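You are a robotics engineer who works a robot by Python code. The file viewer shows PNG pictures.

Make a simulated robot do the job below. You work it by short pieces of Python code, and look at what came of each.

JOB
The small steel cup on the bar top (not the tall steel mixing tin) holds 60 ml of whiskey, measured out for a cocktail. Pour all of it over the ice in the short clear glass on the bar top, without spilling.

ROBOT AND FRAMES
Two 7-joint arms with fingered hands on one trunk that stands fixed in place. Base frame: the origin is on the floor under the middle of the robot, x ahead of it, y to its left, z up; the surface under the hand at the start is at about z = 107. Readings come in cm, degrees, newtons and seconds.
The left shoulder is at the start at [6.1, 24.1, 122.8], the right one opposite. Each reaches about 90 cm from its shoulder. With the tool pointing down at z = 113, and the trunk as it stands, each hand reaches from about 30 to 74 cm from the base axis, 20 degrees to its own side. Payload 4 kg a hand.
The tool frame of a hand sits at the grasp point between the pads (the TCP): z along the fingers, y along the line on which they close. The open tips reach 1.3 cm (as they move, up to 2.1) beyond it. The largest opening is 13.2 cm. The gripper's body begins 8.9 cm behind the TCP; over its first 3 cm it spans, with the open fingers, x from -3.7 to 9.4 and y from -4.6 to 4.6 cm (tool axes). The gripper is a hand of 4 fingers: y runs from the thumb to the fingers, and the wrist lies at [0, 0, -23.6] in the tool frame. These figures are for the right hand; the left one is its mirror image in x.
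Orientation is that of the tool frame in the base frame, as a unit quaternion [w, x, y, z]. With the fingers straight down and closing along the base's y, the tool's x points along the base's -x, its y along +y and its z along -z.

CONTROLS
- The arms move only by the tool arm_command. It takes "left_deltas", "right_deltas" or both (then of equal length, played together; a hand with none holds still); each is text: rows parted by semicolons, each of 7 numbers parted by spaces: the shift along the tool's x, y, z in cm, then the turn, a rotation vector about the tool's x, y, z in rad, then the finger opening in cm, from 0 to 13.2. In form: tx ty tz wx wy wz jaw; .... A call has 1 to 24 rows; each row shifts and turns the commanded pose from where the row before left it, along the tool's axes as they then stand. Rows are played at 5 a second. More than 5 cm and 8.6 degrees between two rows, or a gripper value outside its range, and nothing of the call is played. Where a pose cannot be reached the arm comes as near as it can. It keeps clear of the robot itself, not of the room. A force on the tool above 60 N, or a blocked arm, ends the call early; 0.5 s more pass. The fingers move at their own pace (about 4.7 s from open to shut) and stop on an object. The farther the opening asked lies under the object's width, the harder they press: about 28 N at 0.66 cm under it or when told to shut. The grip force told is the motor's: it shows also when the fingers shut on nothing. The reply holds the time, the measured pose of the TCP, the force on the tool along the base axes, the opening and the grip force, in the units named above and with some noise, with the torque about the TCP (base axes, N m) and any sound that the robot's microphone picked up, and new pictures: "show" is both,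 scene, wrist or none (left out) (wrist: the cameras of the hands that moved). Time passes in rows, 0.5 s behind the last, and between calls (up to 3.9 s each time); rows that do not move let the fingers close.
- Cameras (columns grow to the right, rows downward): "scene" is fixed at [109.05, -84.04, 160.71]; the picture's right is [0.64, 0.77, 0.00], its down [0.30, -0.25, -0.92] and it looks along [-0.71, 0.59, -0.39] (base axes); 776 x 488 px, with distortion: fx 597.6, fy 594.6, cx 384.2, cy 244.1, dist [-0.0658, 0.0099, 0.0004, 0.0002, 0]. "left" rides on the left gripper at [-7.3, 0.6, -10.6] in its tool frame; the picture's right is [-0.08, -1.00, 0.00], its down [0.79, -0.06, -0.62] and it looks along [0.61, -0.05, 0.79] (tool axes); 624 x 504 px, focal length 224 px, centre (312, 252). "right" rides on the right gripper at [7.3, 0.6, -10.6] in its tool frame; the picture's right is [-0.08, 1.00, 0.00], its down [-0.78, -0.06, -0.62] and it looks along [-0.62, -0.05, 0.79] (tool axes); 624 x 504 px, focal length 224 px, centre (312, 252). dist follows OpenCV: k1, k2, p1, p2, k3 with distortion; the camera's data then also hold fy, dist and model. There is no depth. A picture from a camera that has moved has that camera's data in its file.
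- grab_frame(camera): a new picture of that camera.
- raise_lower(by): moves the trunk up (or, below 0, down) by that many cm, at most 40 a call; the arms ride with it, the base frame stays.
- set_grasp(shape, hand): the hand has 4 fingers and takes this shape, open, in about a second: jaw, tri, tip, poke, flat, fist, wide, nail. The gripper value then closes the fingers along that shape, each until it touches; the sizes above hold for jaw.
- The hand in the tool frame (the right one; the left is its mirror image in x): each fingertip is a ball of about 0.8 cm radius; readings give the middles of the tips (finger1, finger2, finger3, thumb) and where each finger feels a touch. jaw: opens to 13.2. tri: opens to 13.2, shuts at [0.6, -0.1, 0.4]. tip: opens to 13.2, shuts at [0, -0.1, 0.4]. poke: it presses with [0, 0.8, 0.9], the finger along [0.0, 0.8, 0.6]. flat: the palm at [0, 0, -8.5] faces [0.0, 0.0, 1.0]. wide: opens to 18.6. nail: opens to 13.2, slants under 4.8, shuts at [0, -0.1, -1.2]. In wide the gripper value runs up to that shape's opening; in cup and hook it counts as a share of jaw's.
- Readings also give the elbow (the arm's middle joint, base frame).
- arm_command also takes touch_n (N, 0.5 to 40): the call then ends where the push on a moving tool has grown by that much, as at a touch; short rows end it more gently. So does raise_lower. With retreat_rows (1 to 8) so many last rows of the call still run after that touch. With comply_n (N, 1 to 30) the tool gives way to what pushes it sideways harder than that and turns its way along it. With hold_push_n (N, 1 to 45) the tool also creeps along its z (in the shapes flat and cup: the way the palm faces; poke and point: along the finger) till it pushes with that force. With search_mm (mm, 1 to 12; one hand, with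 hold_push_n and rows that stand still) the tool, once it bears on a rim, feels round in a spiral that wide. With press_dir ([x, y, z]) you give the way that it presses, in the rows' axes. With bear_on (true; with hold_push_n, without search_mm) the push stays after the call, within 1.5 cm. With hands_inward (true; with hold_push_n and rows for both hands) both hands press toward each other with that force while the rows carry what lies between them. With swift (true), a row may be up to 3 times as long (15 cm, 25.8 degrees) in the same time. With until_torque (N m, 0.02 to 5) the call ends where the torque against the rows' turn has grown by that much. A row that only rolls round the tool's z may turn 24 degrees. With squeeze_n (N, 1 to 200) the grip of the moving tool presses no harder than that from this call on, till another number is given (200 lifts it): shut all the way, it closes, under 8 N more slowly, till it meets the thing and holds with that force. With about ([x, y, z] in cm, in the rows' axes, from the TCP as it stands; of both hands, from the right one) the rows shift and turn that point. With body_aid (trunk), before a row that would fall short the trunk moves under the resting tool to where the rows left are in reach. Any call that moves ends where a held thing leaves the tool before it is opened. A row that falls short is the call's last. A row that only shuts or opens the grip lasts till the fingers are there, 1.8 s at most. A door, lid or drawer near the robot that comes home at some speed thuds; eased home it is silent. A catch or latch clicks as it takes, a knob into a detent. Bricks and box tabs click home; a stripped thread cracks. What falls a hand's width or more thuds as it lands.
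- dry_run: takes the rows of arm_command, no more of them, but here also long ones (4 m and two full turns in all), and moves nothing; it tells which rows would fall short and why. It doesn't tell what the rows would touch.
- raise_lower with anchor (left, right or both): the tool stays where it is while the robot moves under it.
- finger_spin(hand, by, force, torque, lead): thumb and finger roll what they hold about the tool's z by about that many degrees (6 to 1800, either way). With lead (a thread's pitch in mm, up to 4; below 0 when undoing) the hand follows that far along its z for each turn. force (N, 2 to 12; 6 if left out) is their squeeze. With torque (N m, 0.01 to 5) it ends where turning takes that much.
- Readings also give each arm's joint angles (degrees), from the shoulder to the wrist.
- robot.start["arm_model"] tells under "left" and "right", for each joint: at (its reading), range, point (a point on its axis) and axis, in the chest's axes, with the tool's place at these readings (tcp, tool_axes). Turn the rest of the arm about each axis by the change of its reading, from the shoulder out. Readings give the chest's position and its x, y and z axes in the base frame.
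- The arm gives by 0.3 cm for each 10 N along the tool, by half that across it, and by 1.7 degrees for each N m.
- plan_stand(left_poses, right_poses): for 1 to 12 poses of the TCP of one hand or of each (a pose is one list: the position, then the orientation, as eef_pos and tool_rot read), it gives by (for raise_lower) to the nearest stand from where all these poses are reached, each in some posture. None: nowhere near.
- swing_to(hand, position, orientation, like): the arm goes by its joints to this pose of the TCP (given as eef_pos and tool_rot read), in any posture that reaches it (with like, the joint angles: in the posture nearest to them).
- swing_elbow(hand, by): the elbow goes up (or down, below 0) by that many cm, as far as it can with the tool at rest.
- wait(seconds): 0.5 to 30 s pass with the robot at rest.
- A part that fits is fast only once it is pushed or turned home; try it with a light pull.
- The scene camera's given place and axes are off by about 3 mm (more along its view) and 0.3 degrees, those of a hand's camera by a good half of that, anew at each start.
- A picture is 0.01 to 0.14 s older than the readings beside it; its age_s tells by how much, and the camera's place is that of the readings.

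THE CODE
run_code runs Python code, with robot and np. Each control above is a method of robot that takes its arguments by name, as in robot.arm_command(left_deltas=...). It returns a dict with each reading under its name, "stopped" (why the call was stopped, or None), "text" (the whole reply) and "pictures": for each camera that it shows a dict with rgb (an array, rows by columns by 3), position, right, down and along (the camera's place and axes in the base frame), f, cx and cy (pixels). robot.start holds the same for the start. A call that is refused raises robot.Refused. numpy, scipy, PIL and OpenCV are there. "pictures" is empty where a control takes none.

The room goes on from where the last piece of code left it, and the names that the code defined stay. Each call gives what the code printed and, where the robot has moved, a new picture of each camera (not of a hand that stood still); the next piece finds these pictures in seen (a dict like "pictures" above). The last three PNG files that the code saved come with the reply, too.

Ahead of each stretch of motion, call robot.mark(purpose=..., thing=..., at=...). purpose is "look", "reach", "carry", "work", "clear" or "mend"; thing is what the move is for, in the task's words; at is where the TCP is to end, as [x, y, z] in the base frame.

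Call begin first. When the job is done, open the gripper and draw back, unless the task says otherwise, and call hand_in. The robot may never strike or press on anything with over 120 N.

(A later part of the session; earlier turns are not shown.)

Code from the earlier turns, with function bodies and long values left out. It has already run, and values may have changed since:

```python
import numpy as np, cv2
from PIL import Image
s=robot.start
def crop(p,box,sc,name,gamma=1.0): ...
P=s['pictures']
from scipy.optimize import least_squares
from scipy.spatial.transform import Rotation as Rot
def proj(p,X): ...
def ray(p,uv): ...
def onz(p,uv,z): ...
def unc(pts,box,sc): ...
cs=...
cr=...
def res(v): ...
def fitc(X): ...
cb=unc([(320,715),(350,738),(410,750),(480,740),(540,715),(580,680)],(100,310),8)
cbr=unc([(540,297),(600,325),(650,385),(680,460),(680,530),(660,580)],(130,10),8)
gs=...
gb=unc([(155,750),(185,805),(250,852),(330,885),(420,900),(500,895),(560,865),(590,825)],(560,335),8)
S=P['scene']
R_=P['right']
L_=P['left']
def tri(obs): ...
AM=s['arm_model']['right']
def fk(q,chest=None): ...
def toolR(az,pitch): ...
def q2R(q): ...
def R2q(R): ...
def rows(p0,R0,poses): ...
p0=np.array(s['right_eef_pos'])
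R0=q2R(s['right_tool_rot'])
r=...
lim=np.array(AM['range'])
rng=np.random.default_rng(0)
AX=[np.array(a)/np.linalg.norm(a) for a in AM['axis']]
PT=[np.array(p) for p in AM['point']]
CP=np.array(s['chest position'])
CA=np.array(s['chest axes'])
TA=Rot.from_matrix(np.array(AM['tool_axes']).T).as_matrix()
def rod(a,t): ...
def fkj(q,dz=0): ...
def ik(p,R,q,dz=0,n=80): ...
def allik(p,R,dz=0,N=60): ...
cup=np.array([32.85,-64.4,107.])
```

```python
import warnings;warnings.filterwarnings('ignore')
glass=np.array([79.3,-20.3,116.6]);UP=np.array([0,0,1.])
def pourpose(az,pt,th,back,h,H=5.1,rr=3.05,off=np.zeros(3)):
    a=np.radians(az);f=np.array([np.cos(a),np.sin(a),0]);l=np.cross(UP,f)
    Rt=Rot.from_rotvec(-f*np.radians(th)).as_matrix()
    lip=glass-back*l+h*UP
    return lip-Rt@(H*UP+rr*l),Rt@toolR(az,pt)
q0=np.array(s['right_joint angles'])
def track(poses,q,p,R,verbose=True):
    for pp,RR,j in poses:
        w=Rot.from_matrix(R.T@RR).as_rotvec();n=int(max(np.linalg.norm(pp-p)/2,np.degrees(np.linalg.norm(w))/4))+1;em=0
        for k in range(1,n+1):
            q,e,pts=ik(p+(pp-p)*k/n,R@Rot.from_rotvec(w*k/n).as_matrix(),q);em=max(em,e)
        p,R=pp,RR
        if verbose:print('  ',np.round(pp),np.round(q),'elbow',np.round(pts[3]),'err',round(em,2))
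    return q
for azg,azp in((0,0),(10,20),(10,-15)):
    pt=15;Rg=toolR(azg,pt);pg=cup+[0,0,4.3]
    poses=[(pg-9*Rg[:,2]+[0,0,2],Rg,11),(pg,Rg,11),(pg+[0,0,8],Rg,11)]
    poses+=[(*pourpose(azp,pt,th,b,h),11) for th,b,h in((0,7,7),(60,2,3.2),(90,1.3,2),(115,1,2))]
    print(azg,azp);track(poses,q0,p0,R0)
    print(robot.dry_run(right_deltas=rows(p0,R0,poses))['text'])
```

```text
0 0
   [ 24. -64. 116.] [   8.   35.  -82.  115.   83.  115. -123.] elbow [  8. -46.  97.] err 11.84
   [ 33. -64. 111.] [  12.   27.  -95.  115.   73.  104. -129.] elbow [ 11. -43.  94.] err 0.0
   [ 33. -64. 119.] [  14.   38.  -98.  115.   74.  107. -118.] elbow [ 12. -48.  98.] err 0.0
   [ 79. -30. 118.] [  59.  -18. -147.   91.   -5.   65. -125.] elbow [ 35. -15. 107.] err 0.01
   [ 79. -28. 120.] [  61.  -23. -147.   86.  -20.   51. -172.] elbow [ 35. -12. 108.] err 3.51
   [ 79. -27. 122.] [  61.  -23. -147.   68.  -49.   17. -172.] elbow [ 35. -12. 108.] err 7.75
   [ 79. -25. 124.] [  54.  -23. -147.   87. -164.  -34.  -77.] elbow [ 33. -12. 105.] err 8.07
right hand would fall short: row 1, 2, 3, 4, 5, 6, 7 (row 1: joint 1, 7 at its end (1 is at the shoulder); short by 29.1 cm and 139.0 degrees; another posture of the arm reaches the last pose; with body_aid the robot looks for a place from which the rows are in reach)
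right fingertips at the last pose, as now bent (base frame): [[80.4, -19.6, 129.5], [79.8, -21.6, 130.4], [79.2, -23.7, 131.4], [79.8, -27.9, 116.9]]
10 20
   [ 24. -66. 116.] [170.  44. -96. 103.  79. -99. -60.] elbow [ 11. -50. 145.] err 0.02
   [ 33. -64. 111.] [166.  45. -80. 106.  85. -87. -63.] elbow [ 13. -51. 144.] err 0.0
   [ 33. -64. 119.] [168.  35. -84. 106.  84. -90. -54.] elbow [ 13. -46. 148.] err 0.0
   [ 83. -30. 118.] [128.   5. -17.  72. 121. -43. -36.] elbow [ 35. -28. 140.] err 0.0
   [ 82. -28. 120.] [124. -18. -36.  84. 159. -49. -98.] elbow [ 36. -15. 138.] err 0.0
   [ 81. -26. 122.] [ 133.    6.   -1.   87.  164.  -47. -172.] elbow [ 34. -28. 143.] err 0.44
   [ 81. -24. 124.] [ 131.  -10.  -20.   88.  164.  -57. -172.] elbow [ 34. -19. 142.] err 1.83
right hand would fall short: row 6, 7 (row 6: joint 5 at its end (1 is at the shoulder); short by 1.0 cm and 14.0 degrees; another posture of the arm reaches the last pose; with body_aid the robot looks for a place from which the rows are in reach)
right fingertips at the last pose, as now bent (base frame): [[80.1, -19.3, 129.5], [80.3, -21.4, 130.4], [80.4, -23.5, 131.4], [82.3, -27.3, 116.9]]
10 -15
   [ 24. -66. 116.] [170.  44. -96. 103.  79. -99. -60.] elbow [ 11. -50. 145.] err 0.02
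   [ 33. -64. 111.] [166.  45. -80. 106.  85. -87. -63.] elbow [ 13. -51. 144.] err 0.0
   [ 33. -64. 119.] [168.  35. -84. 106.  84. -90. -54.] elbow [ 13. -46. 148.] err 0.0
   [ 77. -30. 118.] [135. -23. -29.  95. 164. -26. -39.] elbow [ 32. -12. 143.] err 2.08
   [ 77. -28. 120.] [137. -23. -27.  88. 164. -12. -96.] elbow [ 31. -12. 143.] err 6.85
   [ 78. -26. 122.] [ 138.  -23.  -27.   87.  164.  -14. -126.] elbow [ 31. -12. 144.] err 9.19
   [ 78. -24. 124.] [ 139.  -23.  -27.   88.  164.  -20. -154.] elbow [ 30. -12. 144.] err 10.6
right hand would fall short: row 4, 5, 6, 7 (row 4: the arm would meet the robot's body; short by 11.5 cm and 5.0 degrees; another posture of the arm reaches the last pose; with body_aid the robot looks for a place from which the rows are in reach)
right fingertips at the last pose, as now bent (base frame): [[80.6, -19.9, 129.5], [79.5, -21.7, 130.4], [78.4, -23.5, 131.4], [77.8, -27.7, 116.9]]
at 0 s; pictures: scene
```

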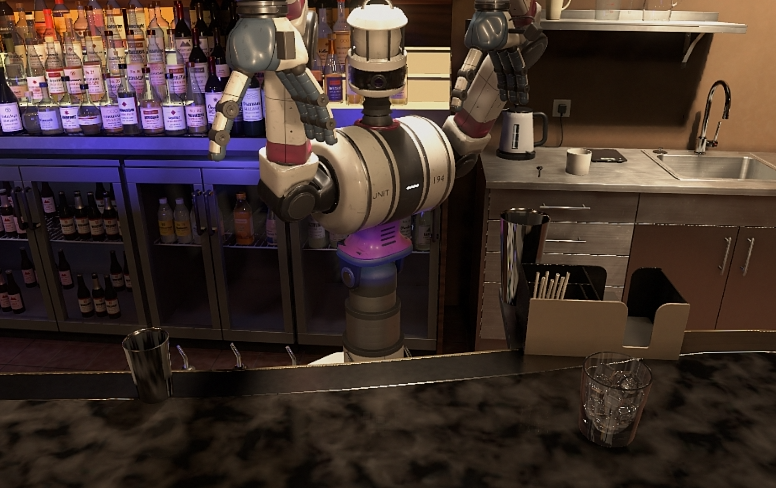

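```python
def pourpose(az,pt,th,back,h,H=5.1,rr=3.05,spin=0):
    a=np.radians(az);f=np.array([np.cos(a),np.sin(a),0]);l=np.cross(UP,f)
    Rt=Rot.from_rotvec(-f*np.radians(th)).as_matrix()
    lip=glass-back*l+h*UP
    return lip-Rt@(H*UP+rr*l),Rt@toolR(az+spin,pt)
for azg,azp,sp in((15,30,0),(15,40,0),(15,50,0),(15,40,10),(15,40,-10)):
    pt=15;Rg=toolR(azg,pt);pg=cup+[0,0,4.3]
    poses=[(pg-9*Rg[:,2]+[0,0,2],Rg,11),(pg,Rg,11),(pg+[0,0,8],Rg,11)]
    poses+=[(*pourpose(azp,pt,th,b,h,spin=sp),11) for th,b,h in((0,7,7),(60,2,3.2),(90,1.3,2),(118,1,2))]
    print(azg,azp,sp);track(poses,q0,p0,R0)
    print(robot.dry_run(right_deltas=rows(p0,R0,poses))['text'])
```

```text
15 30 0
   [ 24. -67. 116.] [ 170.   47.  -95.   96.   76. -101.  -58.] elbow [ 10. -51. 144.] err 0.02
   [ 33. -64. 111.] [165.  47. -80. 101.  80. -89. -61.] elbow [ 13. -51. 143.] err 0.0
   [ 33. -64. 119.] [168.  37. -83. 102.  80. -93. -53.] elbow [ 13. -47. 147.] err 0.0
   [ 84. -29. 118.] [121.   8. -18.  58. 107. -50. -24.] elbow [ 37. -30. 137.] err 0.0
   [ 83. -27. 120.] [ 125.   -6.  -26.   76.  143.  -51. -101.] elbow [ 36. -22. 139.] err 0.0
   [ 82. -26. 122.] [ 122.  -15.  -34.   81.  159.  -59. -130.] elbow [ 36. -17. 138.] err 0.02
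   [ 81. -24. 124.] [ 124.  -14.  -30.   84.  164.  -66. -164.] elbow [ 36. -17. 138.] err 0.02
every row is in reach
right fingertips at the last pose, as now bent (base frame): [[79.7, -18.7, 129.4], [80.1, -20.7, 130.4], [80.6, -22.7, 131.5], [83.6, -26.8, 117.3]]
15 40 0
   [ 24. -67. 116.] [ 170.   47.  -95.   96.   76. -101.  -58.] elbow [ 10. -51. 144.] err 0.02
   [ 33. -64. 111.] [165.  47. -80. 101.  80. -89. -61.] elbow [ 13. -51. 143.] err 0.0
   [ 33. -64. 119.] [168.  37. -83. 102.  80. -93. -53.] elbow [ 13. -47. 147.] err 0.0
   [ 86. -28. 118.] [110.  12. -20.  34.  97. -59.  -9.] elbow [ 39. -32. 130.] err 0.02
   [ 84. -26. 120.] [123.   4. -17.  65. 124. -51. -98.] elbow [ 37. -28. 138.] err 0.0
   [ 83. -25. 122.] [ 124.   -1.  -21.   72.  140.  -59. -134.] elbow [ 37. -25. 138.] err 0.02
   [ 82. -23. 124.] [ 123.   -6.  -26.   76.  149.  -69. -162.] elbow [ 37. -22. 138.] err 0.02
every row is in reach
right fingertips at the last pose, as now bent (base frame): [[79.4, -18.7, 129.4], [80.2, -20.6, 130.4], [81.0, -22.4, 131.5], [84.6, -25.9, 117.3]]
15 50 0
   [ 24. -67. 116.] [ 170.   47.  -95.   96.   76. -101.  -58.] elbow [ 10. -51. 144.] err 0.02
   [ 33. -64. 111.] [165.  47. -80. 101.  80. -89. -61.] elbow [ 13. -51. 143.] err 0.0
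   [ 33. -64. 119.] [168.  37. -83. 102.  80. -93. -53.] elbow [ 13. -47. 147.] err 0.0
   [ 87. -27. 118.] [104.  14. -12.  22.  86. -66.  -5.] elbow [ 39. -34. 121.] err 3.36
   [ 85. -25. 120.] [117.  18.   6.  49.  90. -46. -88.] elbow [ 37. -34. 134.] err 2.87
   [ 84. -24. 122.] [ 120.   21.   11.   59.  101.  -46. -134.] elbow [ 36. -36. 135.] err 0.02
   [ 82. -23. 124.] [ 121.   22.   13.   65.  107.  -52. -170.] elbow [ 36. -36. 136.] err 0.01
right hand would fall short: row 4, 5 (row 4: the arm is stretched; short by 3.7 cm and 2.0 degrees; another posture of the arm reaches the last pose; with body_aid the robot looks for a place from which the rows are in reach)
right fingertips at the last pose, as now bent (base frame): [[79.1, -18.7, 129.4], [80.2, -20.4, 130.4], [81.3, -22.1, 131.5], [85.5, -24.9, 117.3]]
15 40 10
   [ 24. -67. 116.] [ 170.   47.  -95.   96.   76. -101.  -58.] elbow [ 10. -51. 144.] err 0.02
   [ 33. -64. 111.] [165.  47. -80. 101.  80. -89. -61.] elbow [ 13. -51. 143.] err 0.0
   [ 33. -64. 119.] [168.  37. -83. 102.  80. -93. -53.] elbow [ 13. -47. 147.] err 0.0
   [ 86. -28. 118.] [ 96.  17. -13.   5.  85. -69.   5.] elbow [ 39. -34. 128.] err 2.65
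   [ 84. -26. 120.] [ 97.  15. -11.   2.  75. -58. -44.] elbow [ 39. -33. 123.] err 3.86
   [ 83. -25. 122.] [ 97.  14. -14.   2.  84. -55. -76.] elbow [ 39. -33. 123.] err 6.71
   [ 82. -23. 124.] [  95.   14.  -14.    2.   99.  -54. -115.] elbow [ 39. -33. 122.] err 9.02
right hand would fall short: row 4, 5 (row 4: the arm is stretched; short by 2.5 cm and 1.0 degrees; another posture of the arm reaches the last pose; with body_aid the robot looks for a place from which the rows are in reach)
right fingertips at the last pose, as now bent (base frame): [[80.4, -18.0, 129.1], [81.2, -19.8, 130.3], [82.0, -21.6, 131.4], [83.6, -26.8, 117.3]]
15 40 -10
   [ 24. -67. 116.] [ 170.   47.  -95.   96.   76. -101.  -58.] elbow [ 10. -51. 144.] err 0.02
   [ 33. -64. 111.] [165.  47. -80. 101.  80. -89. -61.] elbow [ 13. -51. 143.] err 0.0
   [ 33. -64. 119.] [168.  37. -83. 102.  80. -93. -53.] elbow [ 13. -47. 147.] err 0.0
   [ 86. -28. 118.] [119.   7. -18.  53. 106. -49. -20.] elbow [ 38. -29. 135.] err 0.0
   [ 84. -26. 120.] [ 120.   -1.  -22.   70.  144.  -58. -105.] elbow [ 38. -25. 137.] err 0.0
   [ 83. -25. 122.] [ 117.   -4.  -27.   70.  154.  -70. -133.] elbow [ 38. -23. 135.] err 0.02
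   [ 82. -23. 124.] [ 115.   -7.  -33.   70.  159.  -80. -156.] elbow [ 39. -21. 133.] err 0.01
every row is in reach
right fingertips at the last pose, as now bent (base frame): [[78.3, -19.5, 129.5], [79.2, -21.4, 130.4], [80.0, -23.3, 131.4], [85.5, -25.0, 117.4]]
at 0 s; pictures: scene
```

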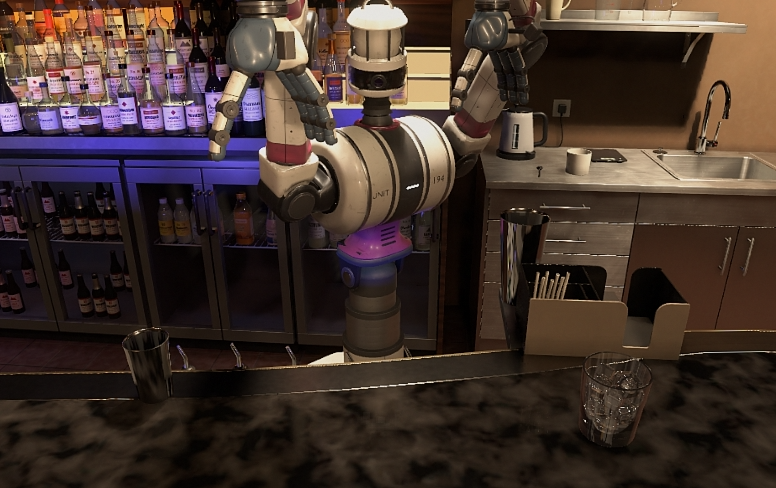

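```python
azg,pt=15,15
Rg=toolR(azg,pt);pg=cup+[0,0,4.4]
pre=pg-8.5*Rg[:,2]+[0,0,1.0]
def ease(n,a=0.2):
    t=np.linspace(0,1,1001);v=np.minimum(1,np.minimum(t,1-t)/a);S_=np.cumsum(v);S_/=S_[-1]
    return np.interp(np.arange(1,n+1)/n,t,S_)
def bez(Ps,t):
    Ps=[np.array(p,float) for p in Ps]
    while len(Ps)>1:Ps=[a*(1-t)+b*t for a,b in zip(Ps,Ps[1:])]
    return Ps[0]
w=Rot.from_matrix(R0.T@Rg).as_rotvec();print(np.degrees(np.linalg.norm(w)))
reach=[(bez([p0,[36,-60,134],pre+[-2,-1,8],pre],t),R0@Rot.from_rotvec(w*t).as_matrix(),13.2-2.7*t) for t in ease(24,0.14)]
def chk(p,R,poses):
    m=[0,0]
    for pp,RR,j in poses:
        m=[max(m[0],np.linalg.norm(pp-p)),max(m[1],np.degrees(Rot.from_matrix(R.T@RR).magnitude()))];p,R=pp,RR
    return np.round(m,2)
print(chk(p0,R0,reach))
hp=np.array([[x,y,z] for x in(-4,0,4) for y,z in((8.2,1.3),(6,1.3),(8.2,-4),(4.6,-9))]+[[0,-8.5,1.3],[0,-6,1.3],[0,-8.5,-4],[9.4,0,-9],[-3.7,-4.6,-9],[-5,0,-24]])
for p,R,j in reach[12:]:
    X=p+hp@R.T;d=np.hypot(np.maximum(0,np.linalg.norm(X[:,:2]-cup[:2],axis=1)-3.1),np.maximum(0,X[:,2]-116.5))
    print(np.round(p,1),'cup',round(d.min(),1),'lowest',round(X[:,2].min(),1))
track(reach[2::3],q0,p0,R0)
print(robot.dry_run(right_deltas=rows(p0,R0,reach))['text'])
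```

```text
168.17273638607946
[2.48 8.15]
[ 29.5 -63.  127. ] cup 8.3 lowest 121.6
[ 28.4 -63.8 125.6] cup 8.0 lowest 120.4
[ 27.5 -64.5 124.1] cup 7.1 lowest 119.3
[ 26.7 -65.1 122.7] cup 5.6 lowest 118.3
[ 26.  -65.7 121.4] cup 4.7 lowest 117.4
[ 25.4 -66.1 120. ] cup 4.7 lowest 116.7
[ 25.  -66.4 118.7] cup 5.0 lowest 116.0
[ 24.8 -66.5 117.4] cup 5.0 lowest 114.4
[ 24.7 -66.6 116.2] cup 5.4 lowest 112.7
[ 24.8 -66.6 115.3] cup 5.6 lowest 111.4
[ 24.9 -66.5 114.8] cup 5.6 lowest 110.6
[ 24.9 -66.5 114.6] cup 5.6 lowest 110.4
   [ 41. -50. 142.] [ 163.   11.  -42.   52.   10. -110. -121.] elbow [ 19. -33. 154.] err 0.02
   [ 38. -55. 137.] [ 164.   22.  -48.   54.   16. -113. -109.] elbow [ 18. -39. 152.] err 0.02
   [ 34. -59. 133.] [ 168.   31.  -55.   57.   23. -113.  -97.] elbow [ 15. -44. 150.] err 0.02
   [ 31. -62. 128.] [ 170.   38.  -67.   61.   33. -112.  -87.] elbow [ 13. -48. 147.] err 0.02
   [ 28. -65. 124.] [ 170.   43.  -80.   68.   47. -112.  -80.] elbow [ 11. -50. 145.] err 0.01
   [ 25. -66. 120.] [ 170.   47.  -89.   78.   60. -109.  -72.] elbow [ 11. -51. 144.] err 0.01
   [ 25. -67. 116.] [ 170.   48.  -94.   90.   71. -104.  -63.] elbow [ 10. -52. 143.] err 0.02
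   [ 25. -67. 115.] [ 170.   47.  -94.   97.   76. -100.  -59.] elbow [ 10. -51. 143.] err 0.0
every row is in reach
right fingertips at the last pose, as now bent (base frame): [[28.0, -73.4, 116.7], [27.4, -73.6, 114.4], [26.8, -73.7, 112.2], [23.4, -59.2, 114.5]]
at 0 s; pictures: scene
```

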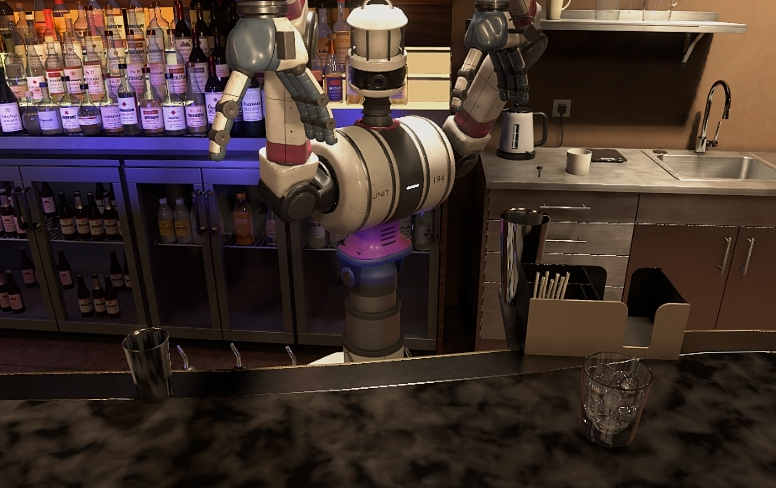

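```python
robot.mark(purpose='reach',thing='small steel cup',at=[float(v) for v in pg])
cur=[p0,R0]
def go(poses,**kw):
    r=robot.arm_command(right_deltas=rows(cur[0],cur[1],poses),**kw)
    cur[0],cur[1]=poses[-1][0],poses[-1][1]
    print('\n'.join(l for l in r['text'].split('\n') if not l.startswith('left')))
    print('stopped',r['stopped'],'err',np.round(np.array(r['right_eef_pos'])-cur[0],2),np.round(np.degrees(Rot.from_matrix(q2R(r['right_tool_rot'])@cur[1].T).as_rotvec()),2))
    return r
r=go(reach)
```

```text
clock: 5.3
right_eef_pos: [25.08, -66.65, 114.56]
right_tool_rot: [-0.079, 0.785, 0.101, 0.605]
right_contact_force: [0.6, -0.4, 0.5]
right_wrist_torque: [0.01, -0.03, -0.02]
right_opening: 10.6
right_grasp_force: 0.1
right_shape: jaw
right_fingertips: [[2.37, 6.11, 0.56], [-0.05, 6.11, 0.6], [-2.21, 6.08, 0.67], [-0.01, -6.22, 0.26]]
right_joint angles: [163.4, 47.6, -93.8, 96.7, 79.8, -105.0, -60.1]
right_elbow: [12.76, -51.69, 142.57]
right joints allow a turn about the tool's z of: [230.0, -110.0]
trunk travel left (down, up): [-24.0, 11.1]
chest position: [4.08, -0.04, 122.89]
chest axes: [[0.9991, 0.0, -0.0413], [0.0, 1.0, -0.0001], [0.0413, 0.0001, 0.9991]]
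stopped None err [ 0.16 -0.12 -0.04] [ 0.17 -0.22 -0.26]
at 5 s; pictures: scene, right
```

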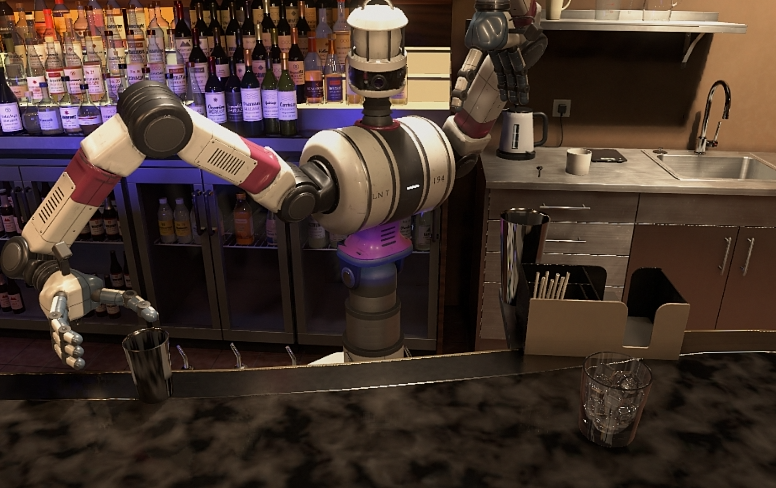

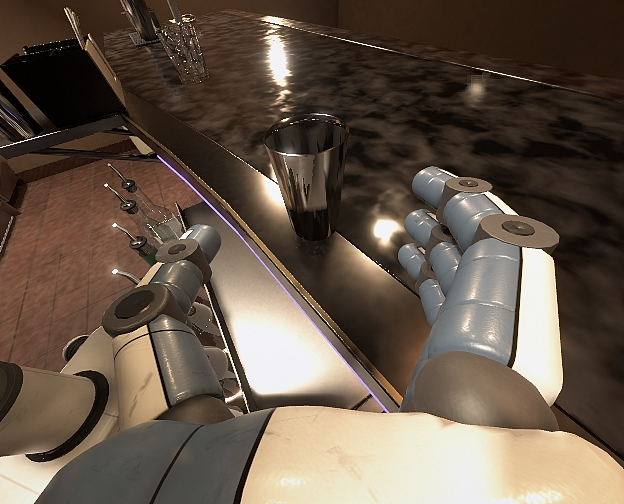

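```python
V1=dict(seen)
def circ(c,r,n=72,R=np.eye(3)):
    a=np.linspace(0,2*np.pi,n,endpoint=False);return np.array(c)+r*np.stack([np.cos(a),np.sin(a),0*a],1)@R.T
def over(p,box,sc,name,sets,gamma=0.6):
    crop(p,box,sc,name,gamma);a=np.array(Image.open(name))
    for X in sets:
        for u,v in (proj(p,X)-box[:2]+0.5)*sc-0.5: cv2.circle(a,(int(round(u)),int(round(v))),1,(0,255,0),-1)
    Image.fromarray(a).save(name)
over(V1['right'],(245,100,365,255),7,'a.png',[circ(cup+[0,0,9.4],3.05),circ(cup,2.47)])
over(V1['right'],(140,0,230,100),10,'b.png',[circ(glass,4.2,24),circ([*glass[:2],107],3.63,24)])
crop(V1['scene'],(0,230,200,420),5,'c.png',0.6)
```

```text
at 5 s; pictures: a.png, b.png, c.png
```

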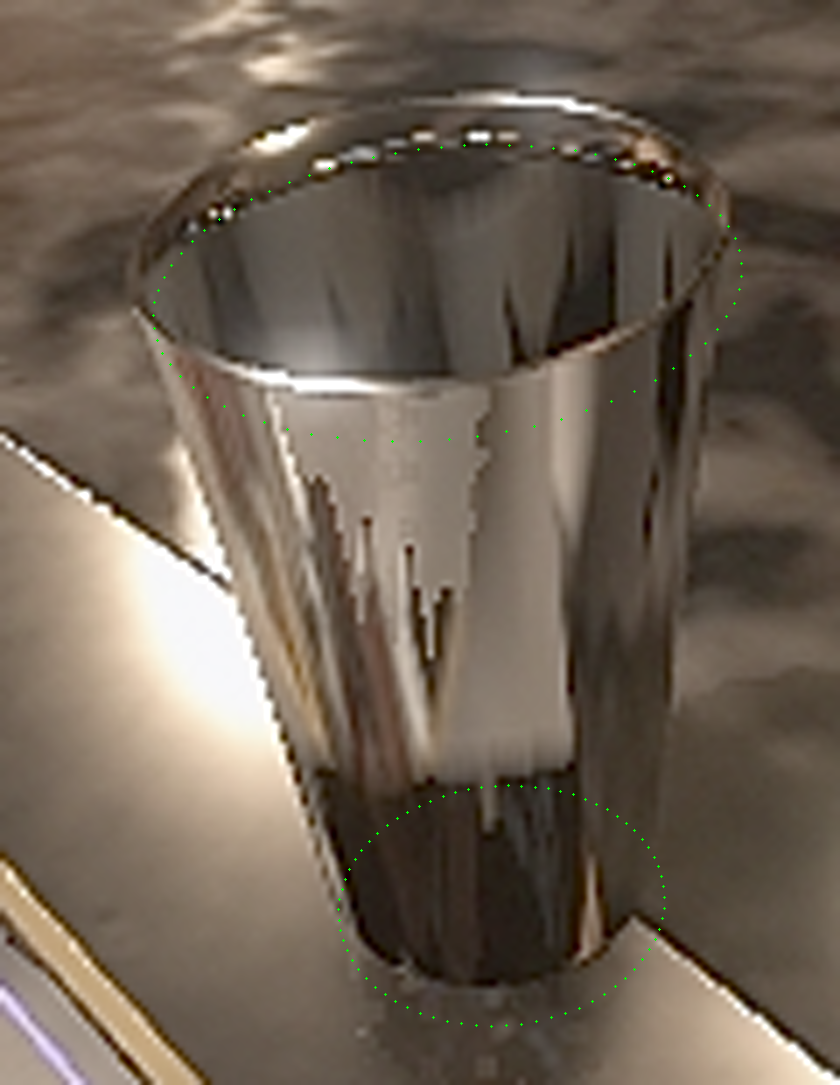

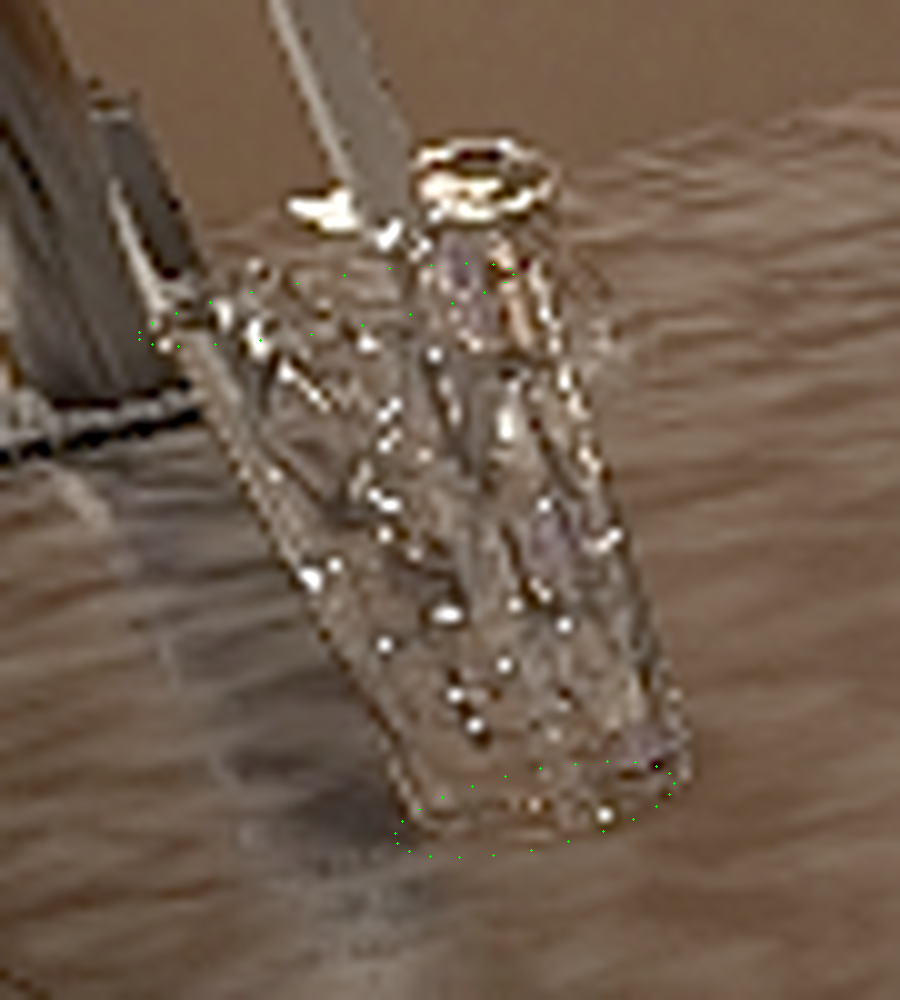

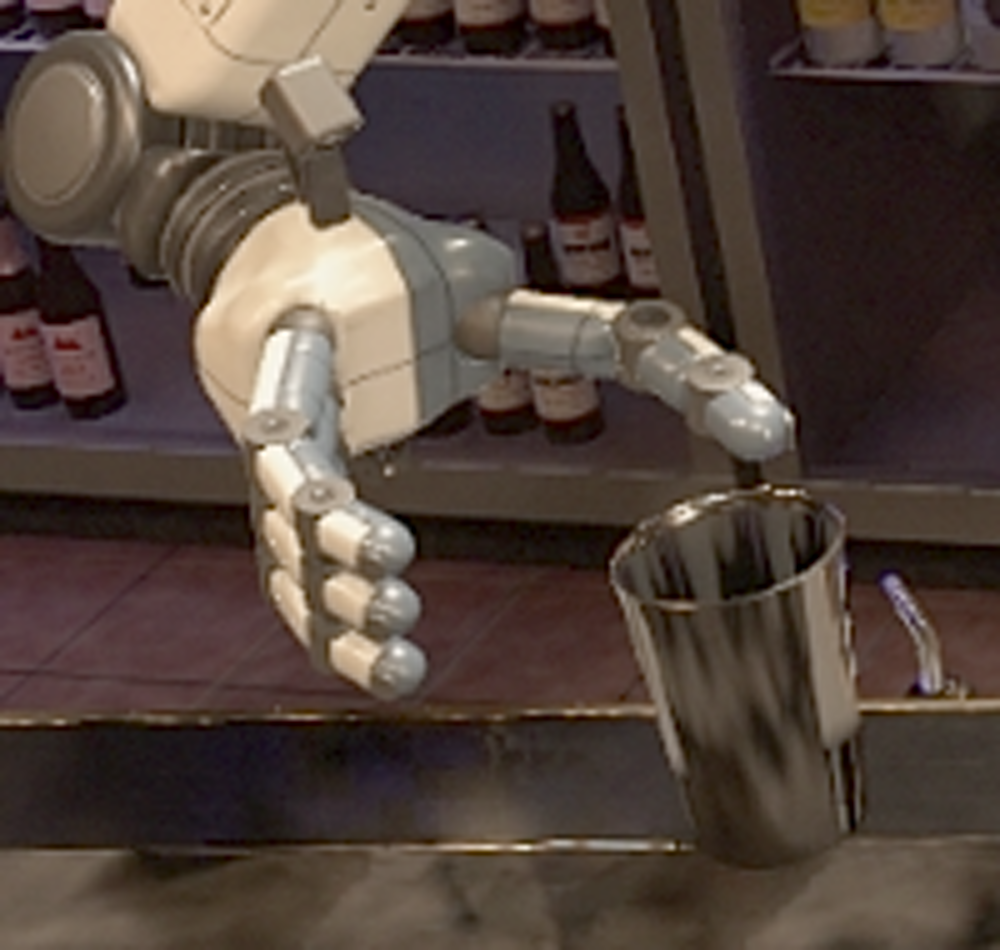

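```python
c1=unc([(133,285),(155,230),(210,180),(280,138),(370,110),(450,100),(540,100),(620,122),(690,165),(727,215),(712,270),(660,315),(590,348),(500,375),(400,386),(310,383),(230,368),(165,335)],(245,100),7)
b1=unc([(358,935),(385,962),(430,980),(490,988),(550,980),(600,955),(632,920)],(245,100),7)
g1b=unc([(420,825),(480,838),(560,832),(630,812),(685,778)],(140,0),10)
tips_s=unc([(388,546),(394,606),(400,667),(763,430)],(0,230),5)
tipsW=np.array(r['right_eef_pos'])+np.array(r['right_fingertips'])@q2R(r['right_tool_rot']).T
print(proj(V1['scene'],tipsW)-tips_s)
def adj(p,v):
    M=np.stack([p['right'],p['down'],p['along']],1);M2=M@Rot.from_rotvec(np.radians(v[3:6])).as_matrix()
    q=dict(p);q['position']=p['position']+M@v[:3];q['right'],q['down'],q['along']=M2.T;return q
def cres(p,pts,c,rad,R=np.eye(3)):
    U=proj(p,circ(c,rad,240,R));out=[]
    for u in pts:
        i=np.argmin(((U-u)**2).sum(1));t=U[(i+1)%240]-U[i-1];t/=np.linalg.norm(t);d=u-U[i];out.append(d[0]*t[1]-d[1]*t[0])
    return np.array(out)
def resid(v):
    cx,cy,zb,zr,rb,rr,gx,gy,gz,grb,grr=v[:11];sv=v[11:17];hv=v[17:23]
    Sa=adj(S,sv);A=adj(R_,hv+v[23:29]);B=adj(V1['right'],hv+v[29:35])
    o=[cres(Sa,cs,[cx,cy,zr],rr),cres(A,cr,[cx,cy,zr],rr),cres(B,c1,[cx,cy,zr],rr),
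       cres(Sa,cb,[cx,cy,zb],rb),cres(A,cbr,[cx,cy,zb],rb),cres(B,b1,[cx,cy,zb],rb),
       cres(Sa,gs,[gx,gy,gz],grr),cres(Sa,gb,[gx,gy,zb],grb),cres(B,g1b,[gx,gy,zb],grb)*0.5,
       (proj(Sa,tipsW)-tips_s).ravel()*0.4]
    return np.r_[np.concatenate(o)/0.6,sv/[.3,.3,.5,.3,.3,.3],hv/0.18,v[23:35]/0.08]
v0=np.r_[32.85,-64.4,107,116.6,2.47,3.05,79.3,-20.3,116.6,3.63,4.2,np.zeros(24)]
F=least_squares(resid,v0,diff_step=None,x_scale=1.0);print(np.round(F.x,2),np.std(F.fun))
print(np.round(np.sqrt(np.diag(np.linalg.inv(F.jac.T@F.jac)))[:11],2))
```

```text
[[-3.07001134  3.25691507]
 [-2.92297253  4.15716906]
 [-2.60995152  3.1761705 ]
 [-3.5343685   2.83442019]]
[ 3.3150e+01 -6.4440e+01  1.0701e+02  1.1634e+02  2.4200e+00  3.0600e+00
  7.9660e+01 -2.0930e+01  1.1662e+02  3.6000e+00  4.1900e+00 -0.0000e+00
  4.0000e-02 -2.6000e-01 -1.9000e-01 -1.1000e-01  4.0000e-02  2.4000e-01
  2.4000e-01  2.0000e-01 -0.0000e+00 -1.1000e-01  8.0000e-02 -1.0000e-02
  1.0000e-02  1.0000e-02 -2.0000e-02  0.0000e+00 -0.0000e+00  5.0000e-02
  4.0000e-02  3.0000e-02  2.0000e-02 -2.0000e-02  2.0000e-02] 0.6389717847515588
[0.09 0.06 0.13 0.09 0.04 0.02 0.29 0.3  0.13 0.07 0.04]
at 5 s; pictures: none, as the robot has not moved
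```

```python
cup=np.array([33.15,-64.38,107.]);glass=np.array([79.66,-20.9,116.62])
pg=cup+[0,0,4.35]-0.3*Rg[:,2]-np.array([0.1,-0.08,0])
robot.mark(purpose='reach',thing='small steel cup',at=[float(v) for v in pg])
a=cur[0].copy()
poses=[(a+(pg-a)*t,Rg,10.5-2.3*t) for t in ease(8,0.35)]+[(pg,Rg,3.5)]*3
r=go(poses,squeeze_n=14)
```

```text
clock: 8.9
right_eef_pos: [33.15, -64.4, 111.34]
right_tool_rot: [-0.079, 0.785, 0.101, 0.605]
right_contact_force: [-0.2, -0.4, -0.4]
right_mean force: [-0.02, 0.18, -0.14]
right_wrist_torque: [0.01, 0.02, 0.0]
right_opening: 4.86
right_grasp_force: 14.2
right_shape: jaw
right_fingertips: [[2.23, 3.0, 0.46], [-0.03, 3.06, 0.47], [-2.25, 2.93, 0.49], [0.1, -3.56, 0.31]]
right_touch: [[2.31, 2.45, 0.37], [0.0, 2.38, 0.42], [-2.27, 2.23, 0.51], [0.14, -2.96, 0.38]]
right_joint angles: [157.3, 46.0, -79.0, 101.0, 85.3, -95.1, -61.9]
right_elbow: [15.63, -50.83, 142.13]
right joints allow a turn about the tool's z of: [230.0, -110.0]
trunk travel left (down, up): [-24.0, 11.1]
chest position: [4.04, -0.07, 122.82]
chest axes: [[0.9992, 0.0, -0.0406], [0.0, 1.0, 0.0001], [0.0406, -0.0001, 0.9992]]
stopped None err [ 0.38 -0.03 -0.09] [ 0.17 -0.22 -0.26]
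at 9 s; pictures: scene, right
```

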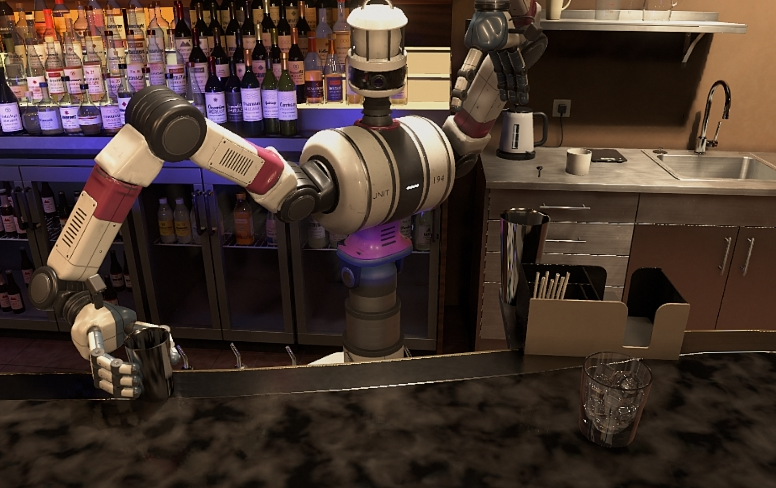

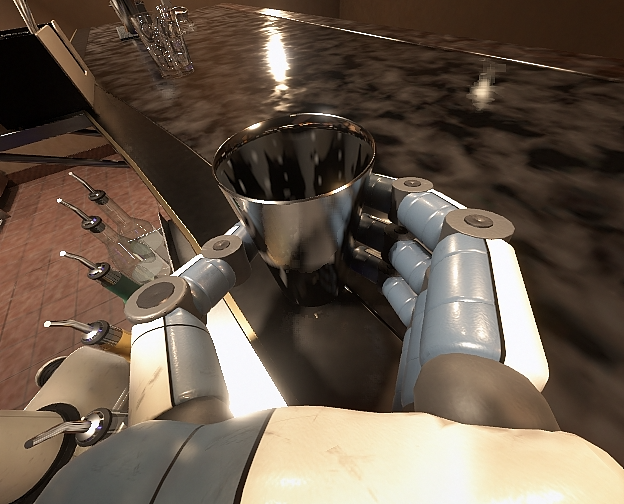

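```python
V2=dict(seen);r2=r;hv=F.x[17:23];sv=F.x[11:17]
over(adj(V2['right'],hv),(195,95,405,325),5,'a.png',[circ(cup+[0,0,9.34],3.06),circ(cup,2.42)])
over(adj(V2['scene'],sv),(70,300,200,420),8,'b.png',[circ(cup+[0,0,9.34],3.06,30),circ(cup,2.42,30)])
```

```text
at 9 s; pictures: a.png, b.png
```

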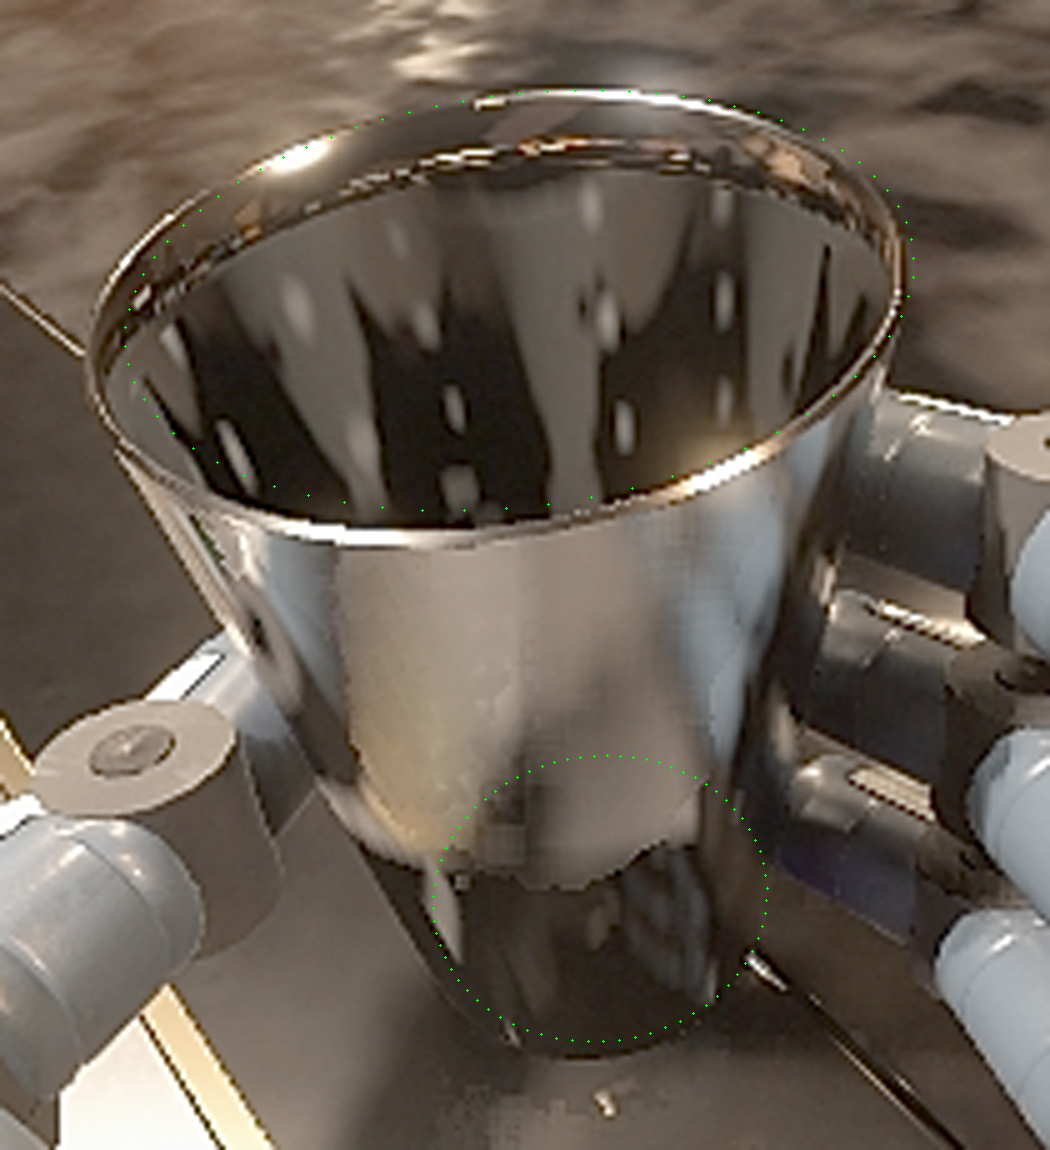

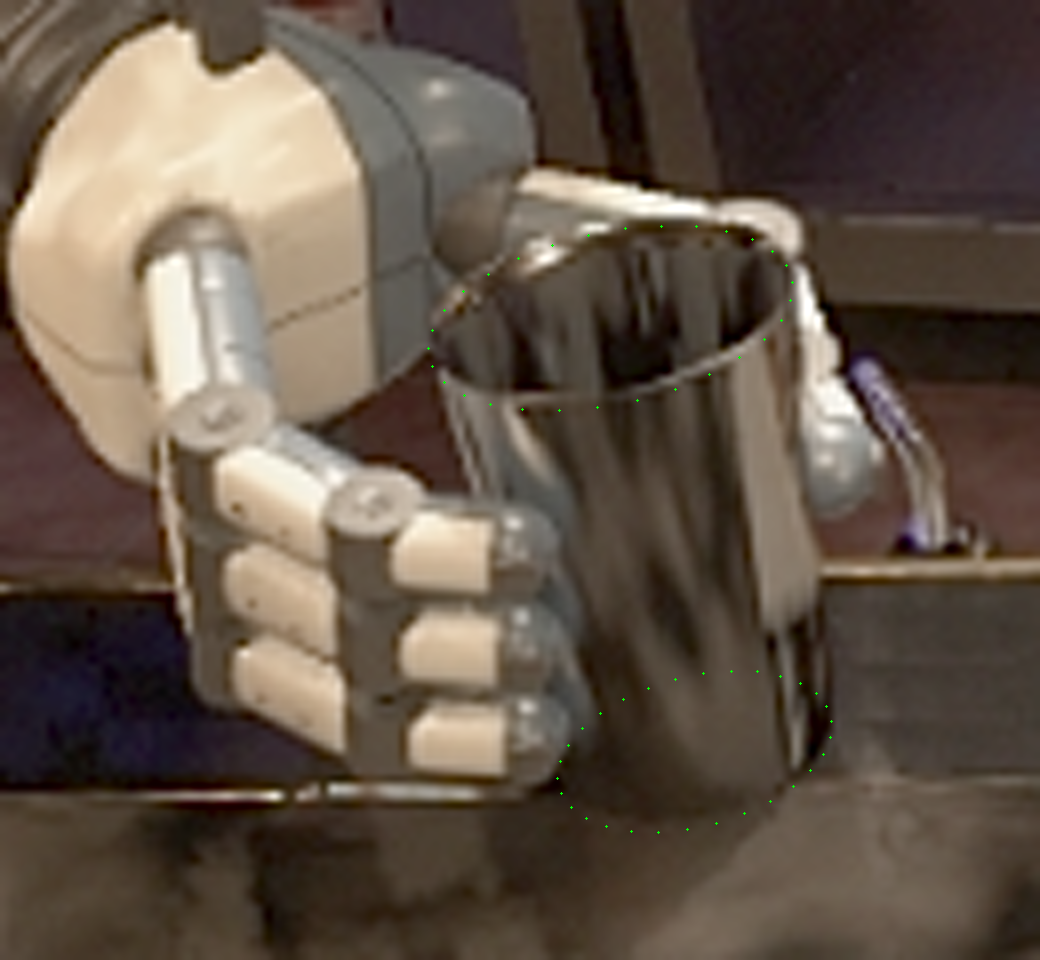

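```python
pG=np.array(r2['right_eef_pos']);RG=q2R(r2['right_tool_rot'])
c2=unc([(93,370),(115,290),(180,218),(290,158),(400,120),(490,103),(610,95),(720,108),(810,148),(880,210),(902,280),(880,355),(810,420),(720,475),(600,515),(480,538),(380,540),(270,525),(170,485),(115,435)],(195,95),5)
B2=adj(V2['right'],hv)
f2=least_squares(lambda v:cres(B2,c2,v[:3],3.06,Rot.from_rotvec(np.radians([v[3],v[4],0])).as_matrix()),[33.1,-64.2,116.3,0,0]);print(np.round(f2.x,2),np.std(f2.fun))
rimT=RG.T@(np.array([33.05,-64.15,116.3])-pG);upT=RG.T@UP;print(rimT,upT)
for uv,xx in(((221.5,244.5),1.1),((157,296),1.25)):
    o=RG.T@(B2['position']-pG);d=RG.T@ray(B2,uv)[0];print('thumb joint',np.round(o+d*(xx-o[0])/d[0],1))
def Rz(a):return Rot.from_rotvec([0,0,np.radians(a)]).as_matrix()
def pourpose(az,th,back,h):
    a=np.radians(az);f=np.array([np.cos(a),np.sin(a),0]);l=np.cross(UP,f)
    Rt=Rot.from_rotvec(-f*np.radians(th)).as_matrix();R=Rt@Rz(az-azg)@RU
    lip=glass-back*l+h*UP
    return lip-3.06*Rt@l-R@rimT,R
RU=RG.copy()
def seg(a,b,ra,rb,n=6):return [(*(np.array(a)*(1-t)+np.array(b)*t),ra*(1-t)+rb*t) for t in np.linspace(0,1,n)]
TH=np.array(seg((0.1,-3.56,.31),(0,-4.4,-1.8),1.0,1.35)+seg((0,-4.4,-1.8),(0,-5.1,-4.3),1.35,1.55)+seg((0,-5.1,-4.3),(0,-3.2,-9),1.55,1.6)+seg((-3,-3.6,-9.9),(8.4,-3.6,-9.9),1.5,1.5))
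CUP=np.vstack([circ(rimT-upT*d,3.1-0.66*d/9.3,36,RG.T) for d in np.linspace(0,9.3,20)])
def gd(X):return np.hypot(np.maximum(0,np.linalg.norm(X[:,:2]-glass[:2],axis=1)-4.25),np.maximum(0,X[:,2]-glass[2]))
def clear(p,R):return round((gd(p+TH[:,:3]@R.T)-TH[:,3]).min(),1),round(gd(p+CUP@R.T).min(),1)
from scipy.interpolate import PchipInterpolator as PC
KT=[0,25,45,60,70,80,90,105,118];KB=PC(KT,[9,6,3.3,1.8,1.5,1.4,1.3,1.0,0.8]);KH=PC(KT,[8,6.8,5,3.6,2.8,2.2,1.9,1.9,2.0])
azp=37
for th in KT:
    p,R=pourpose(azp,th,KB(th),KH(th));print(th,np.round(p,1),clear(p,R))
poses=[(pG+[1,1,7],RG,3.5)]+[(*pourpose(azp,th,KB(th),KH(th)),3.5) for th in KT[1:]]
track(poses,np.array(r2['right_joint angles']),pG,RG)
print(robot.dry_run(right_deltas=rows(pG,RG,poses))['text'])
```

```text
[ 32.79 -64.31 116.41  -0.57  -0.3 ] 0.38362695402285146
[ 4.78779111 -0.27625654 -1.29415556] [ 0.96707293 -0.00182238 -0.25449288]
thumb joint [ 1.1 -4.  -2.3]
thumb joint [ 1.2 -5.3 -5.5]
0 [ 87.1 -30.7 119.7] (np.float64(3.9), np.float64(5.3))
25 [ 86.4 -29.8 120.3] (np.float64(2.3), np.float64(4.8))
45 [ 85.2 -28.2 120.5] (np.float64(0.6), np.float64(3.1))
60 [ 84.4 -27.1 120.6] (np.float64(-0.2), np.float64(2.1))
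70 [ 84.1 -26.7 120.9] (np.float64(-0.0), np.float64(1.9))
80 [ 83.8 -26.4 121.2] (np.float64(0.3), np.float64(1.9))
90 [ 83.5 -25.9 121.8] (np.float64(0.5), np.float64(1.9))
105 [ 82.7 -24.8 123. ] (np.float64(1.0), np.float64(1.9))
118 [ 81.9 -23.8 123.9] (np.float64(1.6), np.float64(2.0))
   [ 34. -63. 118.] [160.  36. -82. 104.  86. -97. -55.] elbow [ 16. -47. 147.] err 0.0
   [ 86. -30. 120.] [116.   6. -27.  47. 111. -54. -41.] elbow [ 38. -29. 134.] err 0.0
   [ 85. -28. 120.] [121.   2. -26.  61. 123. -52. -73.] elbow [ 37. -27. 137.] err 0.0
   [ 84. -27. 121.] [122.  -2. -27.  68. 133. -54. -94.] elbow [ 37. -24. 138.] err 0.0
   [ 84. -27. 121.] [ 122.   -4.  -28.   70.  139.  -56. -106.] elbow [ 37. -23. 138.] err 0.02
   [ 84. -26. 121.] [ 122.   -6.  -30.   72.  144.  -59. -118.] elbow [ 37. -22. 137.] err 0.02
   [ 83. -26. 122.] [ 121.   -8.  -32.   73.  149.  -62. -128.] elbow [ 37. -21. 137.] err 0.01
   [ 83. -25. 123.] [ 120.  -11.  -35.   76.  155.  -67. -143.] elbow [ 37. -19. 137.] err 0.02
   [ 82. -24. 124.] [ 119.  -14.  -37.   78.  159.  -71. -155.] elbow [ 37. -18. 136.] err 0.01
every row is in reach
right fingertips at the last pose, as now bent (base frame): [[80.3, -20.3, 125.6], [81.0, -22.2, 126.6], [81.8, -24.2, 127.5], [82.7, -24.7, 120.7]]
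at 9 s; pictures: scene
```

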